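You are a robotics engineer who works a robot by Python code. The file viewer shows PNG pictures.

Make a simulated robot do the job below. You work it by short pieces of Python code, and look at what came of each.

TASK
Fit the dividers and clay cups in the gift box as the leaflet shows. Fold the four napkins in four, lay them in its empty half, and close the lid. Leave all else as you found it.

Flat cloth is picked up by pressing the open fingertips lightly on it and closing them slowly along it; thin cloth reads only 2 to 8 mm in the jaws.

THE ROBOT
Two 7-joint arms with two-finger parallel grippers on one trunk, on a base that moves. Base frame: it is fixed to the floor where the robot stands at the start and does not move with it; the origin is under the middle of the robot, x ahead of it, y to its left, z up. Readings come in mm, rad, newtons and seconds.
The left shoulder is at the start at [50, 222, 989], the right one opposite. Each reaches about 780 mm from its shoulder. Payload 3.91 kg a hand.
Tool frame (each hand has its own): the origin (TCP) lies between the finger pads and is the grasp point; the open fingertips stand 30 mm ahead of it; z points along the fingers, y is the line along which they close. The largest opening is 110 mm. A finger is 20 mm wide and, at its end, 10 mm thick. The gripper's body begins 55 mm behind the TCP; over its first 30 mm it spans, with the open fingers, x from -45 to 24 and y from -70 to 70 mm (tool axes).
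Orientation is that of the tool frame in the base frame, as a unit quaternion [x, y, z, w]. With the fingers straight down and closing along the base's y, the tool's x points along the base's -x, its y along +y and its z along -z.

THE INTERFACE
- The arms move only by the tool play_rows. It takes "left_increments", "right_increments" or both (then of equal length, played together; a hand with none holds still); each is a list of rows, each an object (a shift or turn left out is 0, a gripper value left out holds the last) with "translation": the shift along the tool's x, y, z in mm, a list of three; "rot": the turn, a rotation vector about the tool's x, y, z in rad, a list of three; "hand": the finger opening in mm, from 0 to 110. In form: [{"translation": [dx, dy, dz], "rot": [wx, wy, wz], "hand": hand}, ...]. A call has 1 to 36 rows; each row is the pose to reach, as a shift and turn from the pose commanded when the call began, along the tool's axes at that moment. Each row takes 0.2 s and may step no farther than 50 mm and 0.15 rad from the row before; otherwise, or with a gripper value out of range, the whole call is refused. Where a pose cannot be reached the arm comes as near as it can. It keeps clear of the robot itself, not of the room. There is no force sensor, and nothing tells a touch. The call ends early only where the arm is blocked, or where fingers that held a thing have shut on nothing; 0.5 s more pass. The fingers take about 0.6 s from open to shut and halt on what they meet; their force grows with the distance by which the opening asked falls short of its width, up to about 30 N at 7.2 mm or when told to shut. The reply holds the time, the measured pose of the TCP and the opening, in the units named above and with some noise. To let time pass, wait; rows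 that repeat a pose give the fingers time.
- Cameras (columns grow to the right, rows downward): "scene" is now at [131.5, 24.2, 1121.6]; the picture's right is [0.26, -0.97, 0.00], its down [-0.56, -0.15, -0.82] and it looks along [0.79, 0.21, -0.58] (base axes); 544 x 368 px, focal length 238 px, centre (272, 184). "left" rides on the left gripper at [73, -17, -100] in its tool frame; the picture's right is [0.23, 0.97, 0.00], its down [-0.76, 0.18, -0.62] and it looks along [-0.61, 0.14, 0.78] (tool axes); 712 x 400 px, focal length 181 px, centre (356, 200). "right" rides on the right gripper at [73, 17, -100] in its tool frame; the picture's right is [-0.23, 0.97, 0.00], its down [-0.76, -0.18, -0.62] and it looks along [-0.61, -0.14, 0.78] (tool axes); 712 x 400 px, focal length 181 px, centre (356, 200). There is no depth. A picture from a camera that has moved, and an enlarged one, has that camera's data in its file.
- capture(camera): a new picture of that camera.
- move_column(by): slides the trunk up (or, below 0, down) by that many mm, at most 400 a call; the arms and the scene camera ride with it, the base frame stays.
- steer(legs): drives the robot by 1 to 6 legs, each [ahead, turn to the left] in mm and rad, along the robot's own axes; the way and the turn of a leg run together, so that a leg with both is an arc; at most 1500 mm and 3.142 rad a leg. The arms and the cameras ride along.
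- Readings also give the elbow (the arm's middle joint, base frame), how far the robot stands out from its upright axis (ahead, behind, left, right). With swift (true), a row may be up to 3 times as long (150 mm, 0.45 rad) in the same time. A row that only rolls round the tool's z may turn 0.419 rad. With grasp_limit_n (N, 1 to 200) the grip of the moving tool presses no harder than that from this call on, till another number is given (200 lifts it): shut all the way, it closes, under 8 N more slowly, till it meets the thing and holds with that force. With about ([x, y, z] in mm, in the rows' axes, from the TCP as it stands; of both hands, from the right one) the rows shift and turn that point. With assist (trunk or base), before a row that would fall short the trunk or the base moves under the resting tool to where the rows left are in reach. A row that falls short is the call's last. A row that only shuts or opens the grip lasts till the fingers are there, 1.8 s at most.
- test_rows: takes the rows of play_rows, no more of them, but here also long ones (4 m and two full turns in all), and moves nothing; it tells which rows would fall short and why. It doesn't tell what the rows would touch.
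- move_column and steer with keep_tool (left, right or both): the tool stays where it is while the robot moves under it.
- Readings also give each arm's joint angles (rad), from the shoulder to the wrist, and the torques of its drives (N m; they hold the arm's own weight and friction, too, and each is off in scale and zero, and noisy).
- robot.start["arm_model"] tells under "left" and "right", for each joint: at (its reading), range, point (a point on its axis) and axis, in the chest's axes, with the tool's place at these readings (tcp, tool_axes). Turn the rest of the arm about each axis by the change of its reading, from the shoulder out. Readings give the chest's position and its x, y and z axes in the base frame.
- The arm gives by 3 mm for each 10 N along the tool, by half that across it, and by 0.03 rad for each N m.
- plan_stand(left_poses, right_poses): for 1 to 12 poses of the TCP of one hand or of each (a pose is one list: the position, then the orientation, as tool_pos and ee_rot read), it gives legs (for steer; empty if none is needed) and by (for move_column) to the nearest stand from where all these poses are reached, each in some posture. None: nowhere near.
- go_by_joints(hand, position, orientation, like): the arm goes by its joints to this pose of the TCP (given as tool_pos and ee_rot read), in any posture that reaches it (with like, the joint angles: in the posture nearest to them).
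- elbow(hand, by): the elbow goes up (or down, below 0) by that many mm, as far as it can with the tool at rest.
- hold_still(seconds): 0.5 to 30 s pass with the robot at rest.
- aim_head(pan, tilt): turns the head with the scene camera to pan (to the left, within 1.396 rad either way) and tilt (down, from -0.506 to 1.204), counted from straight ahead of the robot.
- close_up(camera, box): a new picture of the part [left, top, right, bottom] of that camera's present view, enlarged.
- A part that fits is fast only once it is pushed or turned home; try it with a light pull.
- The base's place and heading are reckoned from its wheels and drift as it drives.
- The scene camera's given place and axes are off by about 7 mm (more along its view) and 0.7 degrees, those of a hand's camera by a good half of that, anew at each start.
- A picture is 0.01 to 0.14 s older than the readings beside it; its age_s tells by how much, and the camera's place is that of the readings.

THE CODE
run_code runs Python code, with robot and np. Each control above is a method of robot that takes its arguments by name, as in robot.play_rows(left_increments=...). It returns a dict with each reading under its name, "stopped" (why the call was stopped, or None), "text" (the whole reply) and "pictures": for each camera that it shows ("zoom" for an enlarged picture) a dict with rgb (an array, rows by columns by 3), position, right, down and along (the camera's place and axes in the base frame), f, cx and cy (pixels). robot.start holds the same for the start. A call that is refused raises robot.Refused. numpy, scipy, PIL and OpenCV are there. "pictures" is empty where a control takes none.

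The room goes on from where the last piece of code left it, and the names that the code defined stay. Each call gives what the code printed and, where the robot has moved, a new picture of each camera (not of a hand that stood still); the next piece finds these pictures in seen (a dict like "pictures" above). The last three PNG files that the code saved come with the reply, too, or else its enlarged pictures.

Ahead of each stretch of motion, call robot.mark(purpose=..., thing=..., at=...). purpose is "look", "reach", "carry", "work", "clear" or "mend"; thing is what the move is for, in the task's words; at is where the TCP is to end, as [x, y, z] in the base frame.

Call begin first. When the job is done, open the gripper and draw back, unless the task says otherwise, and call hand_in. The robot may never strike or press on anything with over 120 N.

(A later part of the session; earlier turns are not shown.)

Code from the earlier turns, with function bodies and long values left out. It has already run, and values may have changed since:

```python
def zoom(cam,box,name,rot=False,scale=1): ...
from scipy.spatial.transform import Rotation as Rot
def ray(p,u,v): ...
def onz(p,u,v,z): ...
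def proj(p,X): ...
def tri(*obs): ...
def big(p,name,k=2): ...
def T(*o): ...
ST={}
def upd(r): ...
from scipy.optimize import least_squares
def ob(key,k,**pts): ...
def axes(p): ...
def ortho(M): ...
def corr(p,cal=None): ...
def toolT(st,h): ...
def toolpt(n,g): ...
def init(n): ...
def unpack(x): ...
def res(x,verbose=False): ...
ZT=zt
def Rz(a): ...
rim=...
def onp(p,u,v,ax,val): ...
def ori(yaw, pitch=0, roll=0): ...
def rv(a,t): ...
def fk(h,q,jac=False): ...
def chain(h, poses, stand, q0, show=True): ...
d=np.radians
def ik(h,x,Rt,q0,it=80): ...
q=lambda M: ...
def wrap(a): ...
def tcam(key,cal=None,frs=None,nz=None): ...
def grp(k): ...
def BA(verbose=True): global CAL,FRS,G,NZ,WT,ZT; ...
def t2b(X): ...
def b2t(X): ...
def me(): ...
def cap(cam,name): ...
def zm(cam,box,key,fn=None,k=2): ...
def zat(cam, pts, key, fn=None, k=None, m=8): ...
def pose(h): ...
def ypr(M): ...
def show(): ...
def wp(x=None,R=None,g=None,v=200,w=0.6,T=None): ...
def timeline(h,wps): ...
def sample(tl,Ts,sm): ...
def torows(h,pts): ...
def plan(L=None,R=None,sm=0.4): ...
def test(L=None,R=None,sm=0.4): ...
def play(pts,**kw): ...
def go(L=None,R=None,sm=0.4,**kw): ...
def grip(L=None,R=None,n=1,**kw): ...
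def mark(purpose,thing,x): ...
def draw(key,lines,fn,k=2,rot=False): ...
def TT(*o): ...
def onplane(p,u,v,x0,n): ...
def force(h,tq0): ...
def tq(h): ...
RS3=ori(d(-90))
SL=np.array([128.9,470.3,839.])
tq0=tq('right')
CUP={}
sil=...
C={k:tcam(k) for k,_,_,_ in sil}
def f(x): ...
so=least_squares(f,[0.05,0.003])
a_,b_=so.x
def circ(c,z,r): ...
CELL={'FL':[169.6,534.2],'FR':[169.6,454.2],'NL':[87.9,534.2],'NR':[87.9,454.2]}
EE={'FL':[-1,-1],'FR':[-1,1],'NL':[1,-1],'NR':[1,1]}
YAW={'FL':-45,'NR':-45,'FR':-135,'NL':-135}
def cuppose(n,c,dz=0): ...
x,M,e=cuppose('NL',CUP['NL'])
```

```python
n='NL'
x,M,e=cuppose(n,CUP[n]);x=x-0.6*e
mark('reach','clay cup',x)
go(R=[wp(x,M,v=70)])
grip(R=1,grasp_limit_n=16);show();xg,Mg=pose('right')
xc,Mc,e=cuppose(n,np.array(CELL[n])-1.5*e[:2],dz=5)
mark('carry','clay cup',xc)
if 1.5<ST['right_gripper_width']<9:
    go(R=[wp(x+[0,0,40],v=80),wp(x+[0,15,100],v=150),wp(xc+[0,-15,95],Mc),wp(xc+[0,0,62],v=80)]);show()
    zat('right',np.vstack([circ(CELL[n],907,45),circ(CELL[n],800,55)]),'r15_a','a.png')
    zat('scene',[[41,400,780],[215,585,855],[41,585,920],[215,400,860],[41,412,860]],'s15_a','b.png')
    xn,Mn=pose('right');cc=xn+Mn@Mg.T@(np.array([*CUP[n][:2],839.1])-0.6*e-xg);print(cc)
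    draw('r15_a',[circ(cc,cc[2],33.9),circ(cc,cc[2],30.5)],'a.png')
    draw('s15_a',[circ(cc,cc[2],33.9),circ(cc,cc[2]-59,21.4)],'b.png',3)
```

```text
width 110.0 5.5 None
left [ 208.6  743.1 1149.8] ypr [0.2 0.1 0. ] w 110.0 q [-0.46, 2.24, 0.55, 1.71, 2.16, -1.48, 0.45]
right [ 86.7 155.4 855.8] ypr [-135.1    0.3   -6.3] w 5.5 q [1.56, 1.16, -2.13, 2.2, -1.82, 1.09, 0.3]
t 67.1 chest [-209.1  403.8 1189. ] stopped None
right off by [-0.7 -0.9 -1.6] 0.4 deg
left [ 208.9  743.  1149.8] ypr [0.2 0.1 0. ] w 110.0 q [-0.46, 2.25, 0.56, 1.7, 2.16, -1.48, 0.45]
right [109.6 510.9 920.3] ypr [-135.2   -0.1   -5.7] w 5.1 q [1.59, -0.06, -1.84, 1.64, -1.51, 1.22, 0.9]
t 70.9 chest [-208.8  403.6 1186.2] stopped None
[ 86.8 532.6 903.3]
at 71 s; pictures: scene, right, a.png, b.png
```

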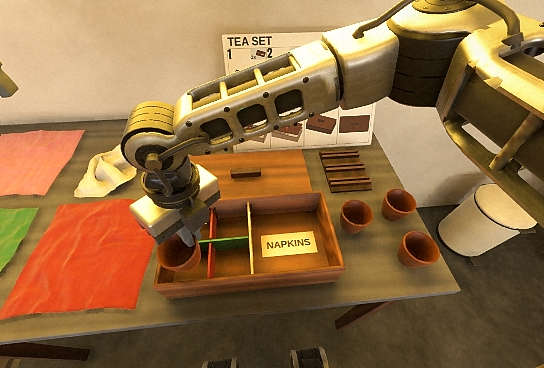

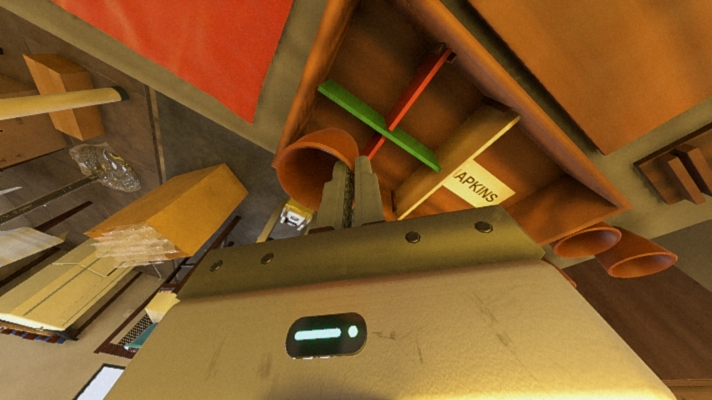

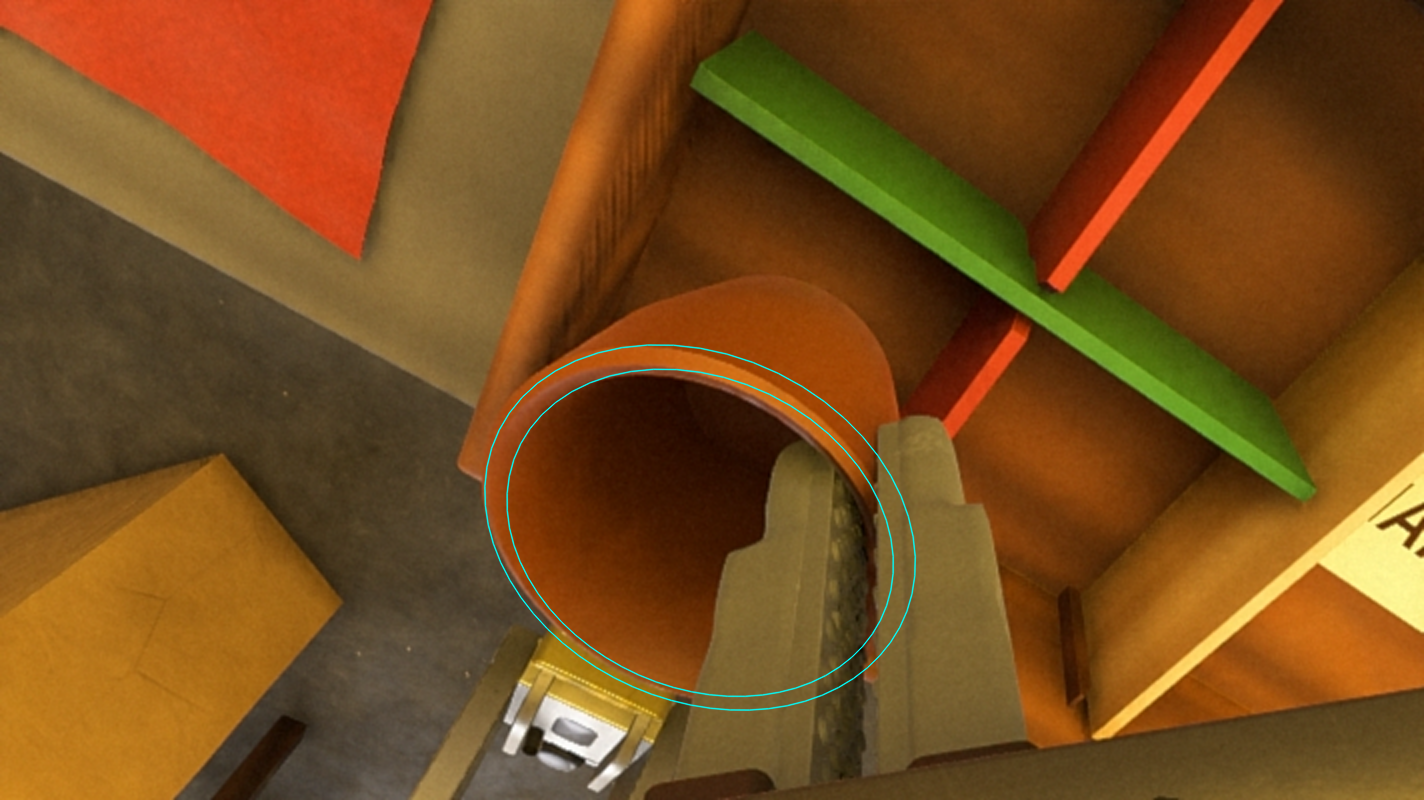

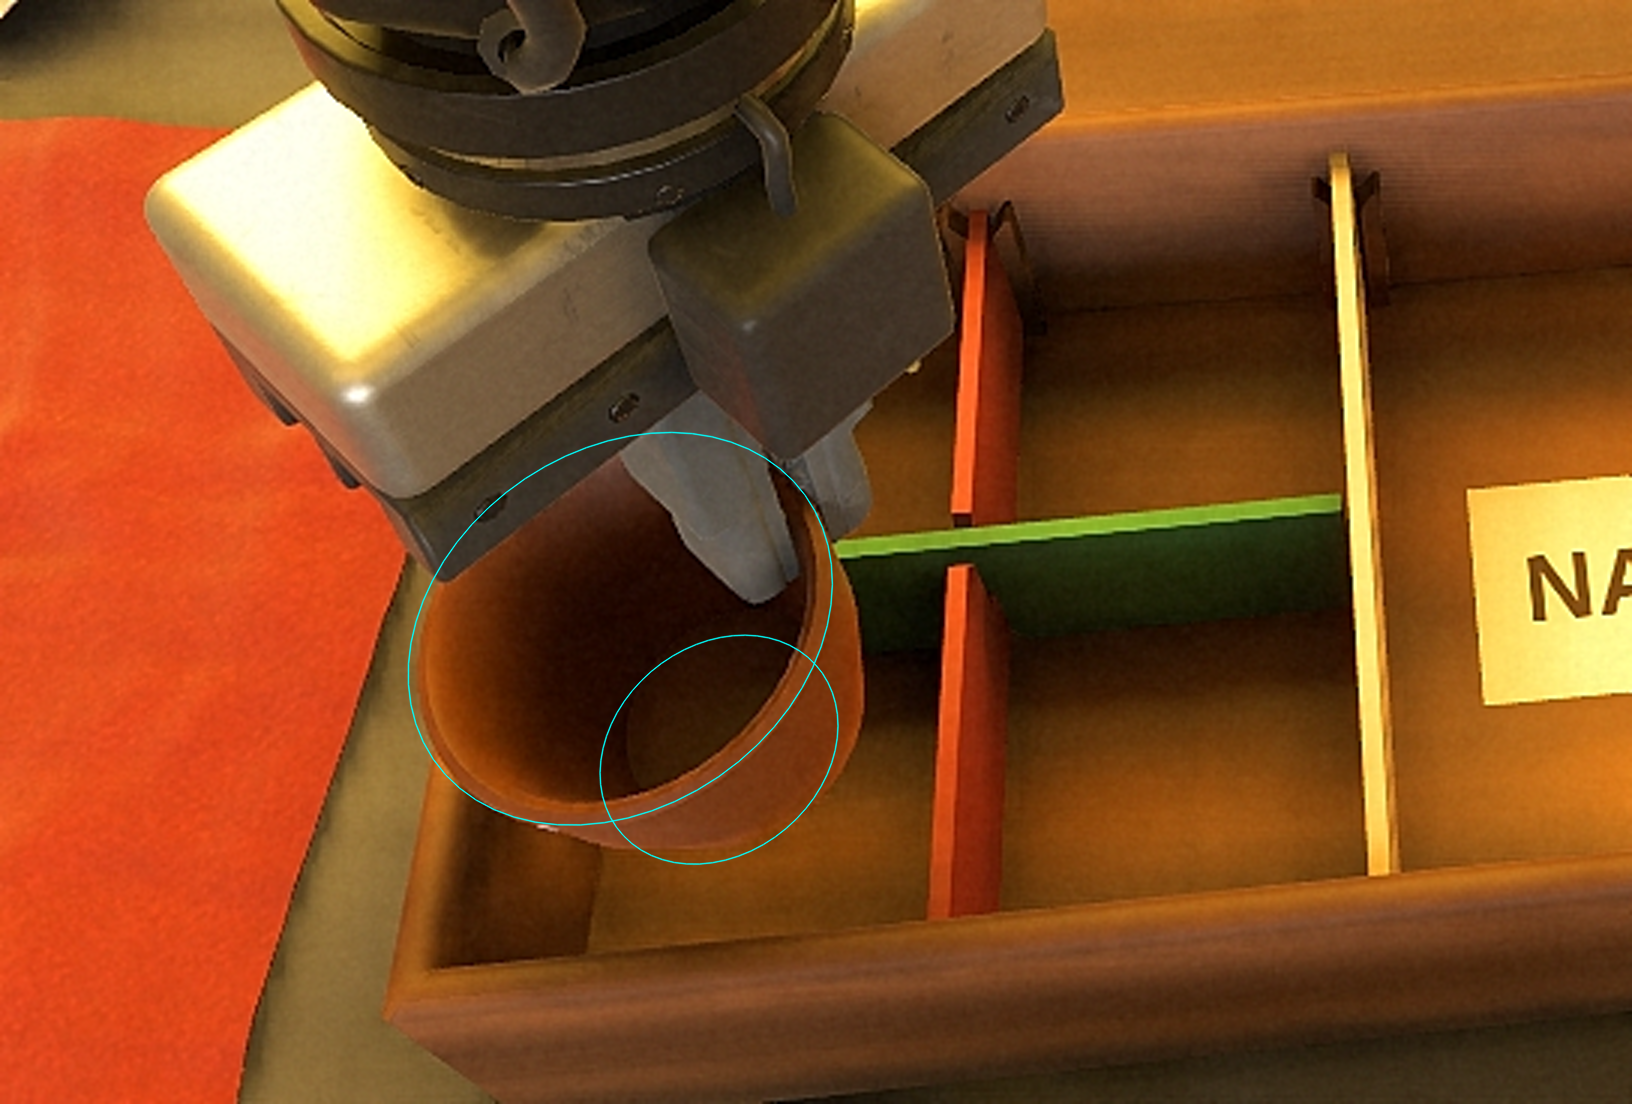

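```python
def cuprad(h): return 33.9-a_*h-b_*h*h
def fitcup(rims,sils,c0):
    C={k:tcam(k) for k,_,_ in rims+sils};hs=np.linspace(0,59,40)
    def f(x):
        nrm=np.array([x[3],x[4],1.]);nrm/=np.linalg.norm(nrm);r=[]
        for k,kk,pp in rims:
            for u,v in pp: r.append(np.linalg.norm(onplane(C[k],u/kk,v/kk,x[:3],nrm)-x[:3])-33.9)
        for k,kk,pp in sils:
            for u,v in pp: r.append(min(np.linalg.norm(onplane(C[k],u/kk,v/kk,x[:3]-h*nrm,nrm)-(x[:3]-h*nrm))-cuprad(h) for h in hs))
        return r
    so=least_squares(f,[*c0,0,0],x_scale=[1,1,1,.01,.01]);print('rim centre',so.x[:3],'lean deg',np.degrees(so.x[3:]),'max res',np.abs(so.fun).max());return so.x
xf=fitcup([('r15_a',2,[(487,480),(530,385),(645,347),(760,375),(850,450),(520,590),(600,660),(690,692)]),('s15_a',3,[(415,660),(450,770),(570,818),(700,775),(790,680)])],[('s15_a',3,[(862,700),(835,790),(760,838),(660,851)]),('r15_a',2,[(770,275),(870,330),(895,400),(650,305)])],cc)
```

```text
rim centre [ 87.2 533.7 903.5] lean deg [-3.   4.4] max res 2.196948870035694
at 71 s; pictures: none, as the robot has not moved
```

```python
xn,Mn=pose('right');rc=Mn.T@(xf[:3]-xn);nn=Mn.T@(np.array([xf[3],xf[4],1])/np.linalg.norm([xf[3],xf[4],1]))
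Mc=Rot.from_rotvec(np.cross([0,0,1],e)*d(1.5)).as_matrix()@ori(d(YAW[n]));print(Mc@nn*100)
xc=np.array([*(np.array(CELL[n])-1.8*e[:2]),844.6])-Mc@rc;print(xc)
mark('carry','clay cup',xc);tq0=tq('right')
go(R=[wp(xc+[0,0,42],Mc,v=40,w=0.15),wp(xc+[0,0,8],v=45),wp(xc+[0,0,-0.8],v=20)]);show();print(force('right',tq0))
zat('right',np.vstack([circ(CELL[n],845,50),circ(CELL[n],800,55)]),'r16_a','a.png')
zat('scene',[[41,400,780],[215,585,855],[41,585,860],[215,400,860],[41,412,860]],'s16_a','b.png')
```

```text
[-10.1  12.9  98.6]
[108.2 513.7 863.7]
right off by [1.2 0.1 4.4] 0.5 deg
left [ 208.6  742.4 1150. ] ypr [0.2 0.1 0. ] w 110.0 q [-0.46, 2.25, 0.56, 1.7, 2.16, -1.48, 0.45]
right [109.4 513.8 867.3] ypr [-134.6    0.    -1.7] w 5.1 q [1.51, -0.14, -1.95, 1.55, -1.61, 1.18, 0.92]
t 73.3 chest [-209.2  403.2 1186.3] stopped None
[ -2.3   3.  -10.3]
at 73 s; pictures: scene, right, a.png, b.png
```

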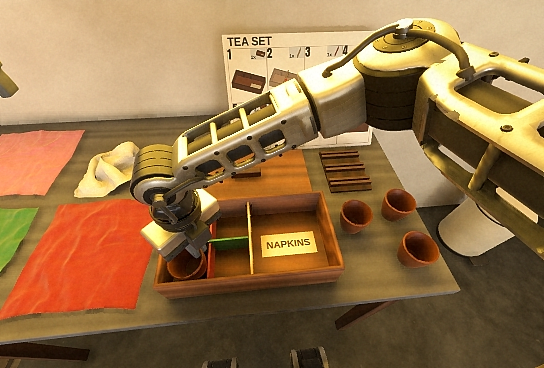

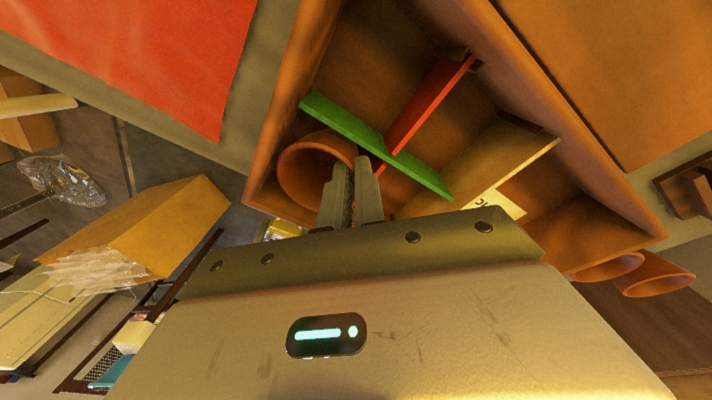

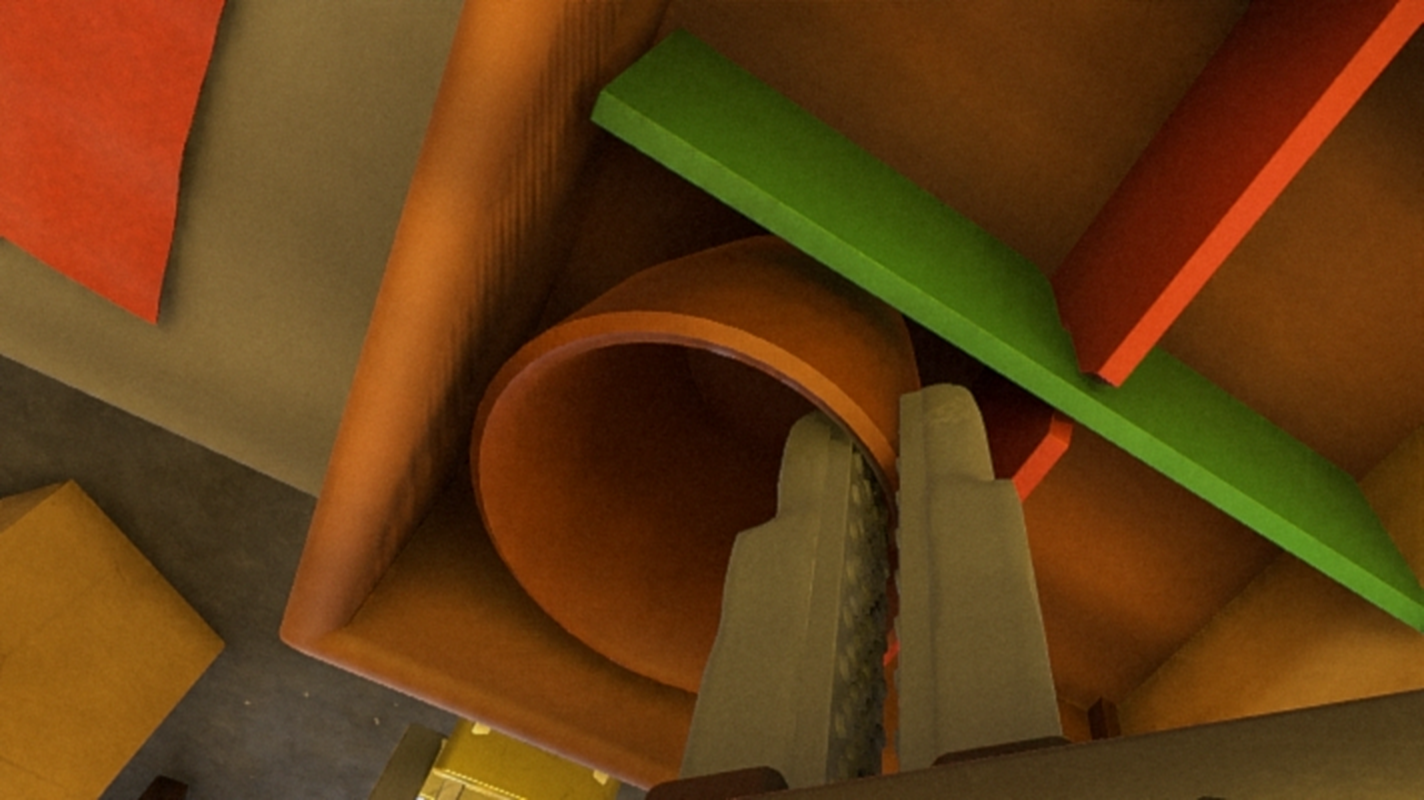

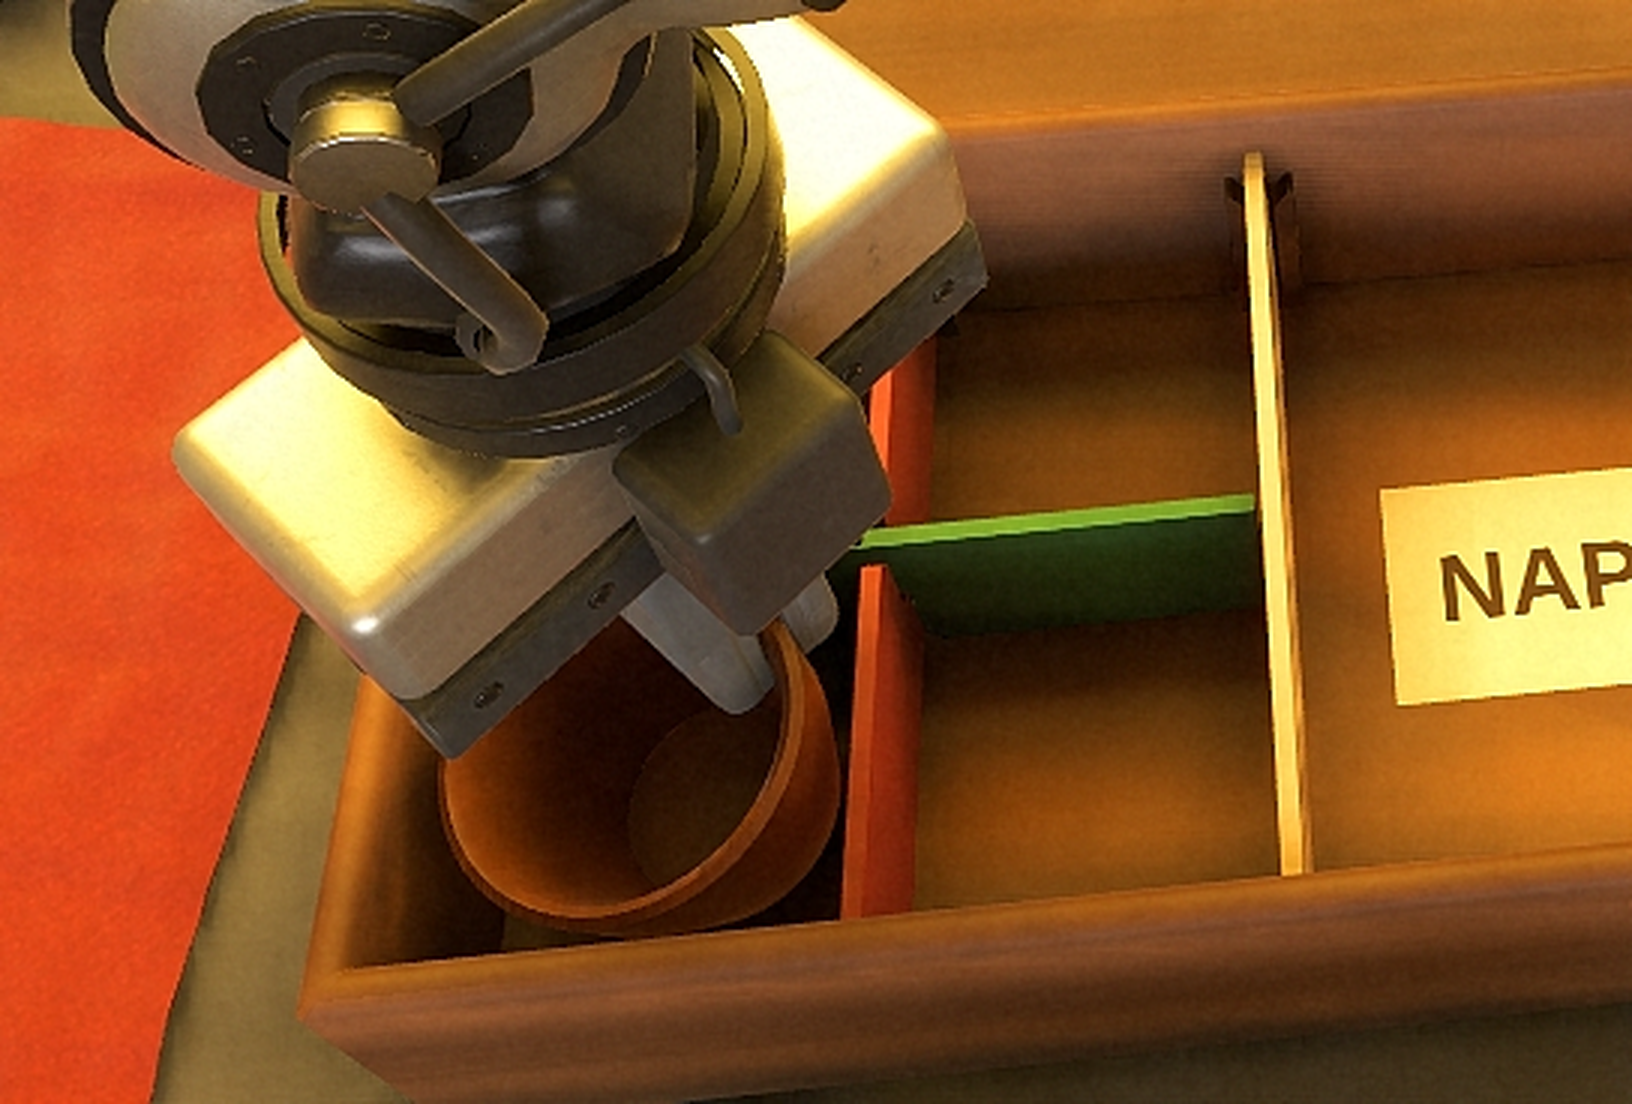

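```python
Mc=Rot.from_rotvec(np.cross([0,0,1],e)*d(11.2)).as_matrix()@ori(d(YAW[n]));print(Mc@nn*100)
xc=np.array([*(np.array(CELL[n])-1.0*e[:2]),844.6])-Mc@rc;print(xc)
assert (Mc@nn)[2]>0.999
xn,Mn=pose('right')
mark('mend','clay cup',xc)
go(R=[wp(xn+[0,0,5],v=25),wp(xc+[0,0,7],Mc,w=0.2),wp(xc+[0,0,4.4],v=15)]);show();print(force('right',tq0))
zat('right',np.vstack([circ(CELL[n],845,50),circ(CELL[n],800,55)]),'r17_a','a.png')
zat('scene',[[41,400,780],[215,585,855],[41,585,860],[215,400,860],[41,412,860]],'s17_a','b.png')
xn,Mn=pose('right');cc=xn+Mn@rc;print(cc)
draw('r17_a',[circ(cc,cc[2],33.9),circ(cc,cc[2],30.5)],'a.png')
draw('s17_a',[circ(cc,cc[2],33.9),circ(cc,cc[2]-59,21.4)],'b.png',3)
```

```text
[  1.8   0.9 100. ]
[110.8 511.1 858.2]
right off by [-0.7 -0.1 -2.2] 0.5 deg
left [ 208.8  742.9 1149.9] ypr [0.2 0.1 0. ] w 110.0 q [-0.46, 2.25, 0.56, 1.7, 2.16, -1.48, 0.45]
right [110.1 511.1 860.4] ypr [-135.2   -0.2  -10.8] w 5.1 q [1.45, -0.04, -1.91, 1.56, -1.56, 1.1, 0.81]
t 75.3 chest [-208.9  403.5 1186.3] stopped None
[-2.6  3.3 -5.4]
[ 86.7 534.9 846.6]
at 75 s; pictures: scene, right, a.png, b.png
```

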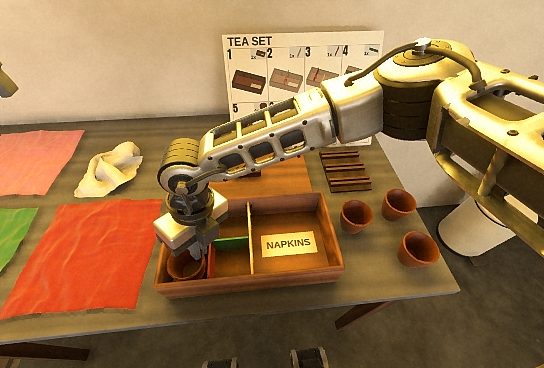

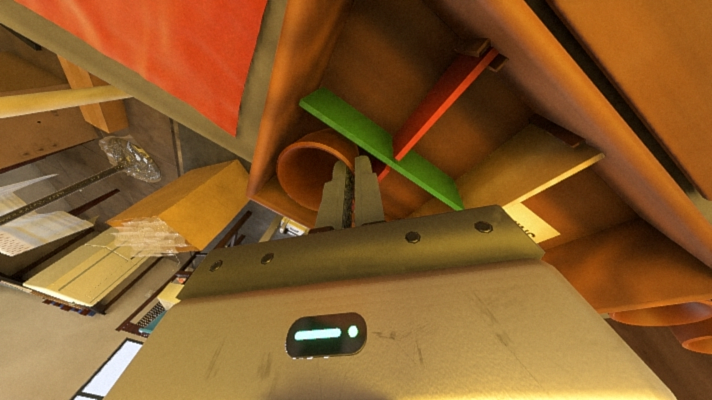

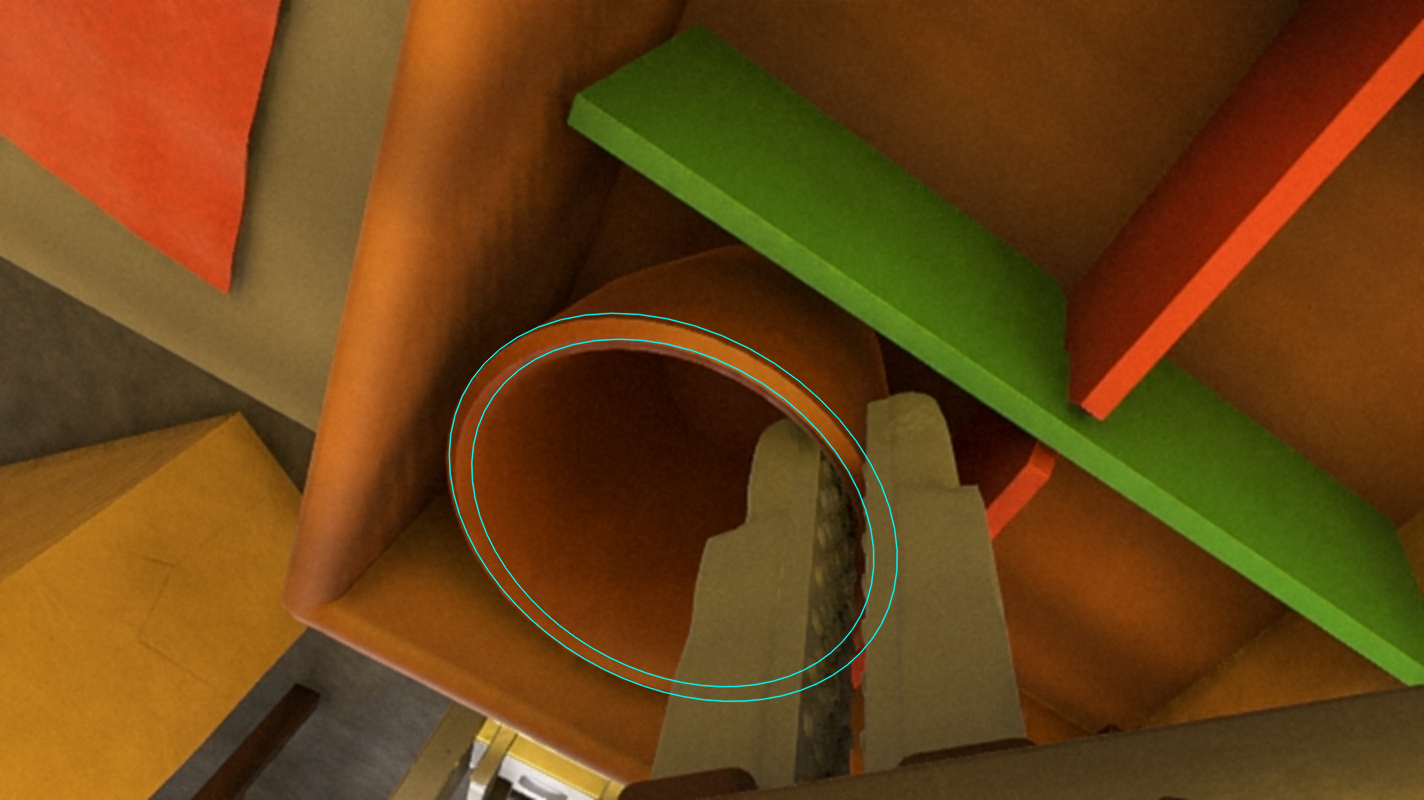

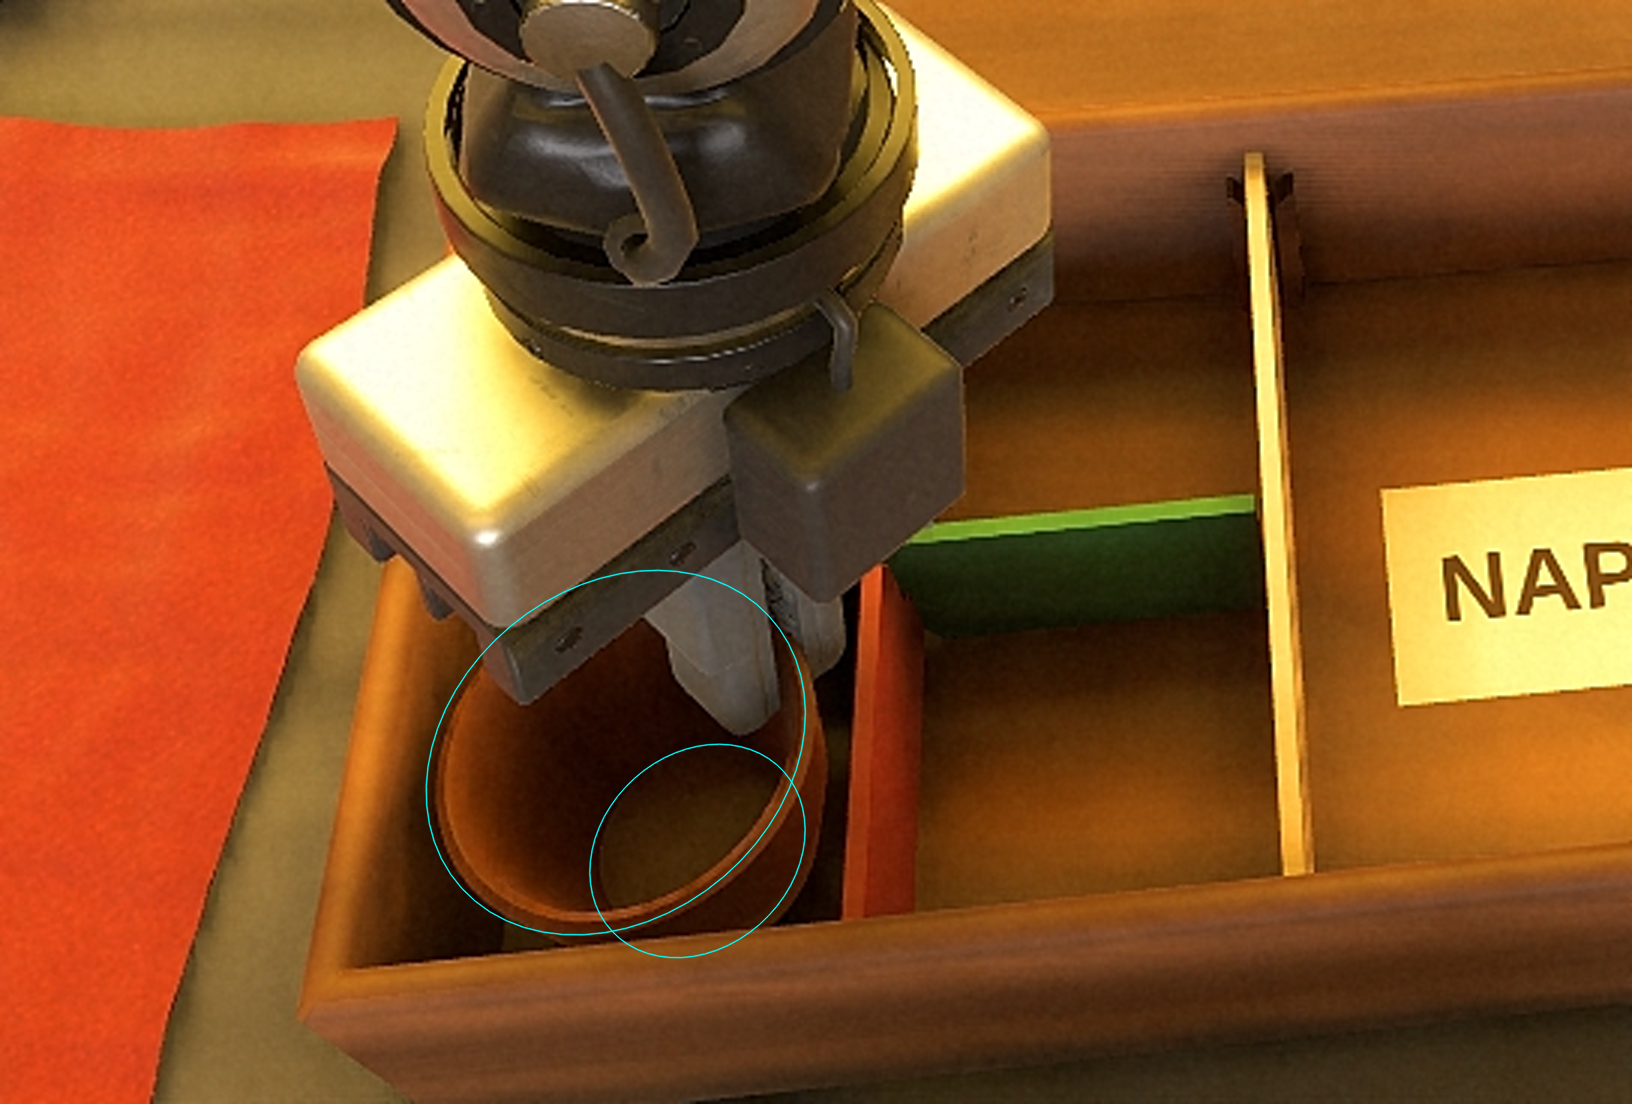

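```python
print(rc)
def cuppose(n,c,dz=0):
    e=np.array(EE[n]+[0])/np.sqrt(2);M=ori(d(YAW[n]));M=Rot.from_rotvec(np.cross([0,0,1],e)*d(11)).as_matrix()@M
    tip=np.array([c[0],c[1],839.1-14+dz])+28.4*e
    return tip-30*M[:,2],M,e
xn,Mn=pose('right');mark('carry','clay cup',xn-[0,0,2])
go(R=[wp(xn-[0,0,2.2],v=15)],sm=0.2);show()
xn,Mn=pose('right');mark('clear','clay cup',xn+[0,0,60])
grip(R=11)
n='FR';x,M,e=cuppose(n,CUP[n])
mark('reach','clay cup',x)
go(R=[wp(xn-25*Mn[:,2],v=60),wp(xn-25*Mn[:,2]+[0,-5,45],g=22,v=150),wp(x+[0,14,72],M),wp(x-35*M[:,2],v=100)]);show()
zat('right',np.vstack([circ(CUP[n],839,45),circ(CUP[n],780,30)]),'r18_a','a.png')
zat('scene',[[41,400,780],[215,585,855],[41,585,855],[215,400,860],[41,412,860]],'s18_a','b.png')
draw('r18_a',[circ(CUP[n],839.1,33.9),circ(CUP[n],839.1,30.5)],'a.png')
```

```text
[  0.1 -30.2  19.9]
right off by [0.1 0.2 2.1] 0.2 deg
left [ 208.6  742.7 1150. ] ypr [0.2 0.1 0. ] w 110.0 q [-0.46, 2.25, 0.56, 1.7, 2.16, -1.48, 0.45]
right [110.1 511.3 860.3] ypr [-135.2   -0.1  -10.8] w 5.1 q [1.44, -0.04, -1.91, 1.56, -1.56, 1.1, 0.81]
t 75.9 chest [-209.2  403.4 1186.3] stopped None
width 110.0 10.9 None
right off by [ 1.6 -0.5 -0.3] 0.4 deg
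left [ 208.9  743.  1149.9] ypr [0.2 0.1 0. ] w 110.0 q [-0.45, 2.25, 0.54, 1.71, 2.17, -1.47, 0.44]
right [155.7  98.7 888.6] ypr [-134.8    0.2   10.7] w 21.8 q [1.7, 1.17, -2.15, 2.14, -1.99, 1.21, 0.29]
t 80.5 chest [-208.9  403.6 1188.6] stopped None
at 81 s; pictures: scene, right, b.png, a.png
```

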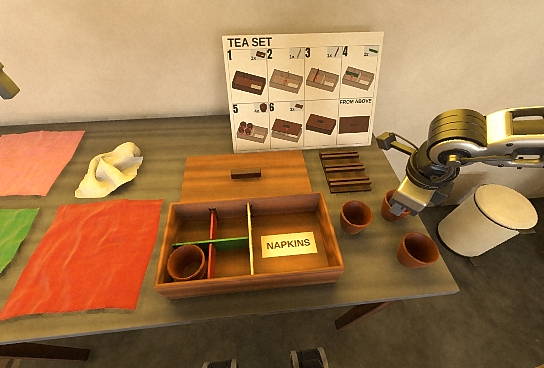

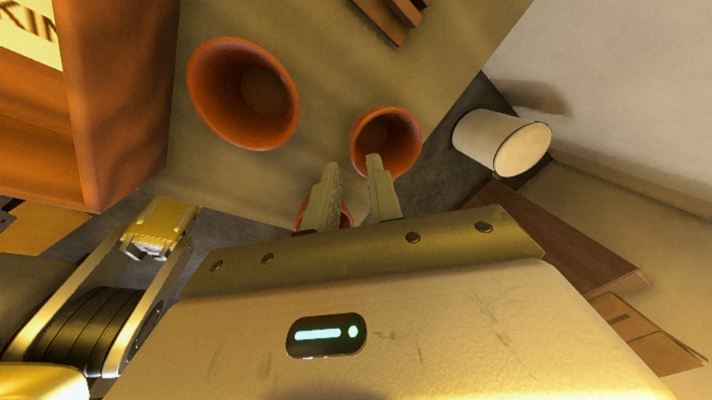

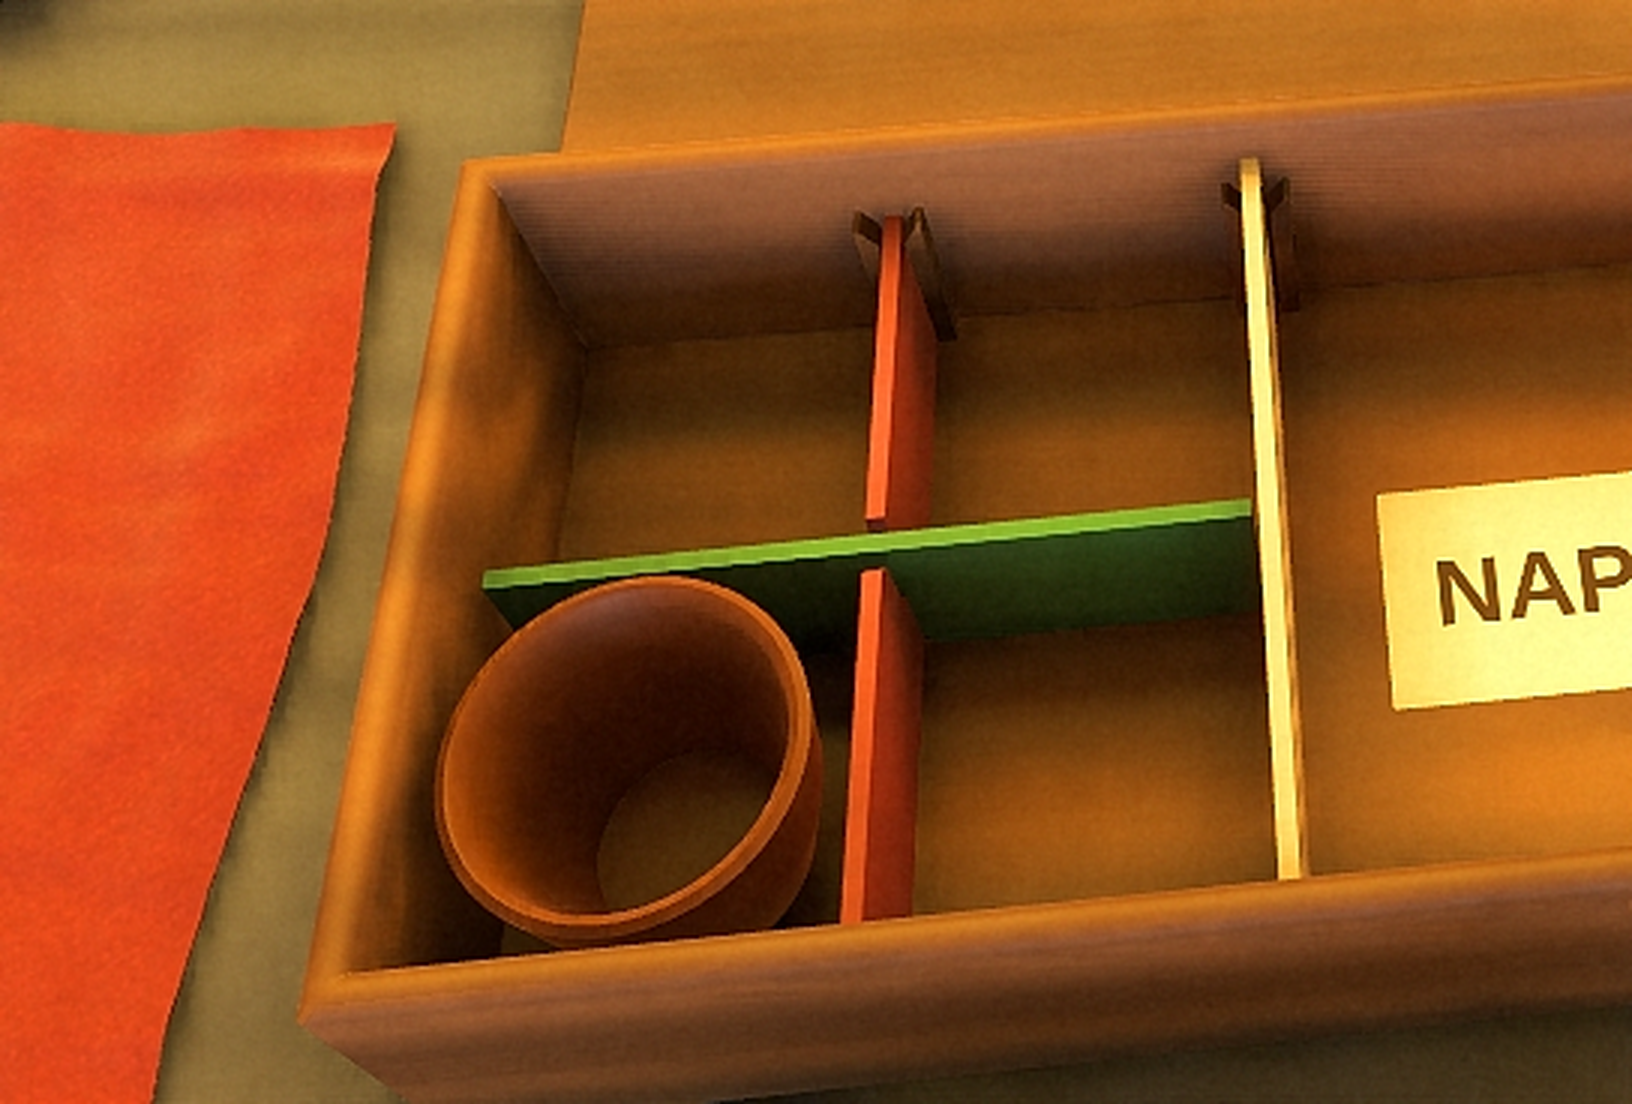

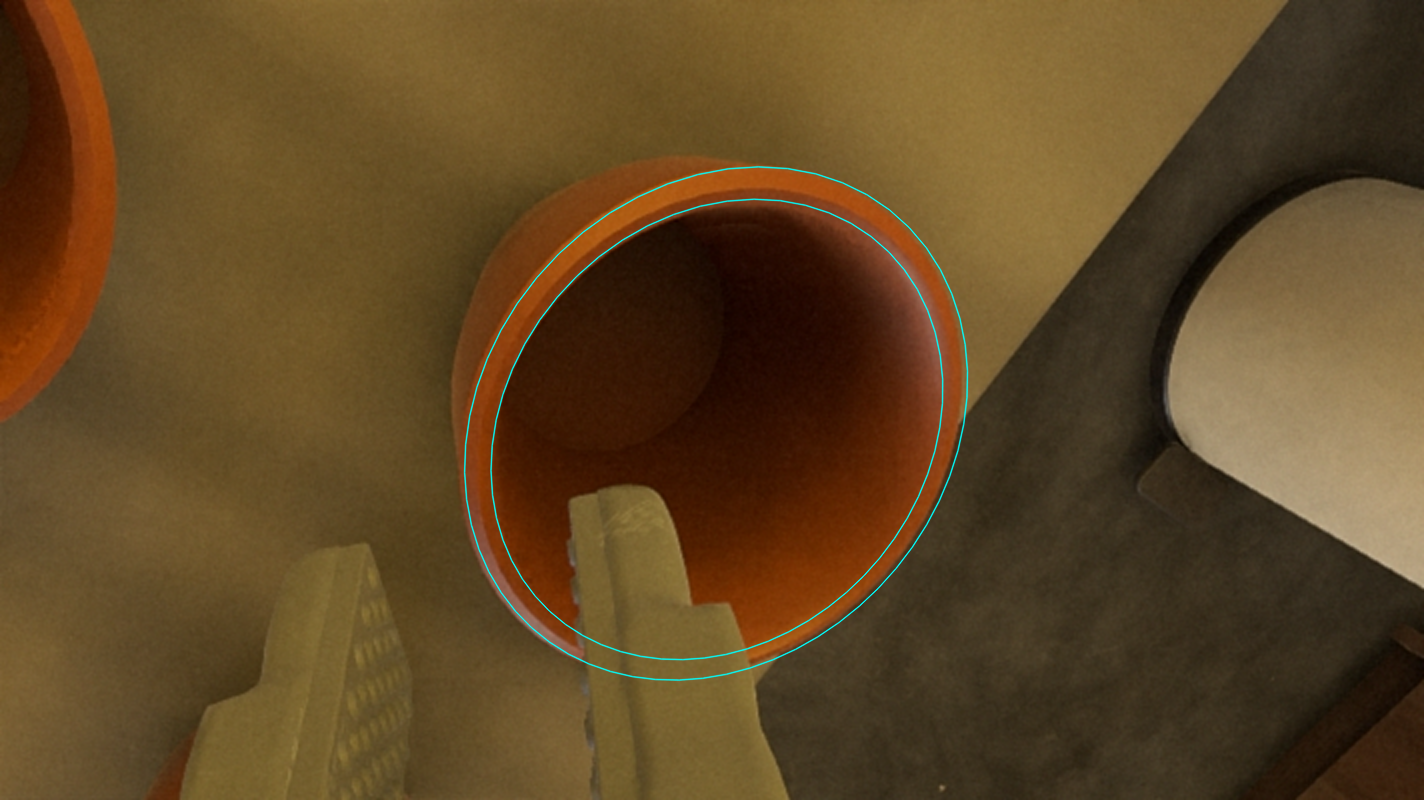

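```python
def cup_pick(n):
    global xg,Mg,xc,Mc,e
    x,M,e=cuppose(n,CUP[n])
    mark('reach','clay cup',x)
    go(R=[wp(x,M,v=70)])
    grip(R=1,grasp_limit_n=16);xg,Mg=pose('right');print('gripped',xg-x,ypr(Mg))
    xc,Mc,e=cuppose(n,np.array(CELL[n])-1.0*e[:2],dz=5+xg[2]-x[2])
    mark('carry','clay cup',xc)
    assert 1.5<ST['right_gripper_width']<9
    go(R=[wp(x+[0,0,40],v=80),wp(x+[0,15,100],v=150),wp(xc+[0,-15,95],Mc),wp(xc+[0,0,55],v=80)]);show()
    zat('right',np.vstack([circ(CELL[n],900,45),circ(CELL[n],800,55)]),'rc'+n,'a.png')
    zat('scene',[[41,400,780],[215,585,855],[41,585,920],[215,400,900],[41,412,860]],'sc'+n,'b.png')
    xn,Mn=pose('right');cc=xn+Mn@M.T@(np.array([*CUP[n][:2],839.1+x[2]-xg[2]])-x);print('rim centre',cc,CELL[n])
    draw('rc'+n,[circ(cc,cc[2],33.9),circ(cc,cc[2]-59,21.4)],'a.png')
    draw('sc'+n,[circ(cc,cc[2],33.9),circ(cc,cc[2]-59,21.4)],'b.png',3)
cup_pick('FR')
```

```text
width 110.0 5.5 None
gripped [ 0.  -0.3  0.4] [-135.3   -0.1   11.2]
right off by [-1.5  0.4  0.2] 0.4 deg
left [ 208.9  742.9 1149.9] ypr [0.2 0.1 0. ] w 110.0 q [-0.46, 2.25, 0.54, 1.71, 2.16, -1.47, 0.45]
right [144.6 478.  915.1] ypr [-134.7    0.2   11. ] w 5.5 q [1.55, -0.08, -1.84, 1.61, -1.72, 1.46, 0.94]
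t 87.2 chest [-208.9  403.6 1190.2] stopped None
rim centre [168.9 454.  899.3] [169.6, 454.2]
at 87 s; pictures: scene, right, a.png, b.png
```

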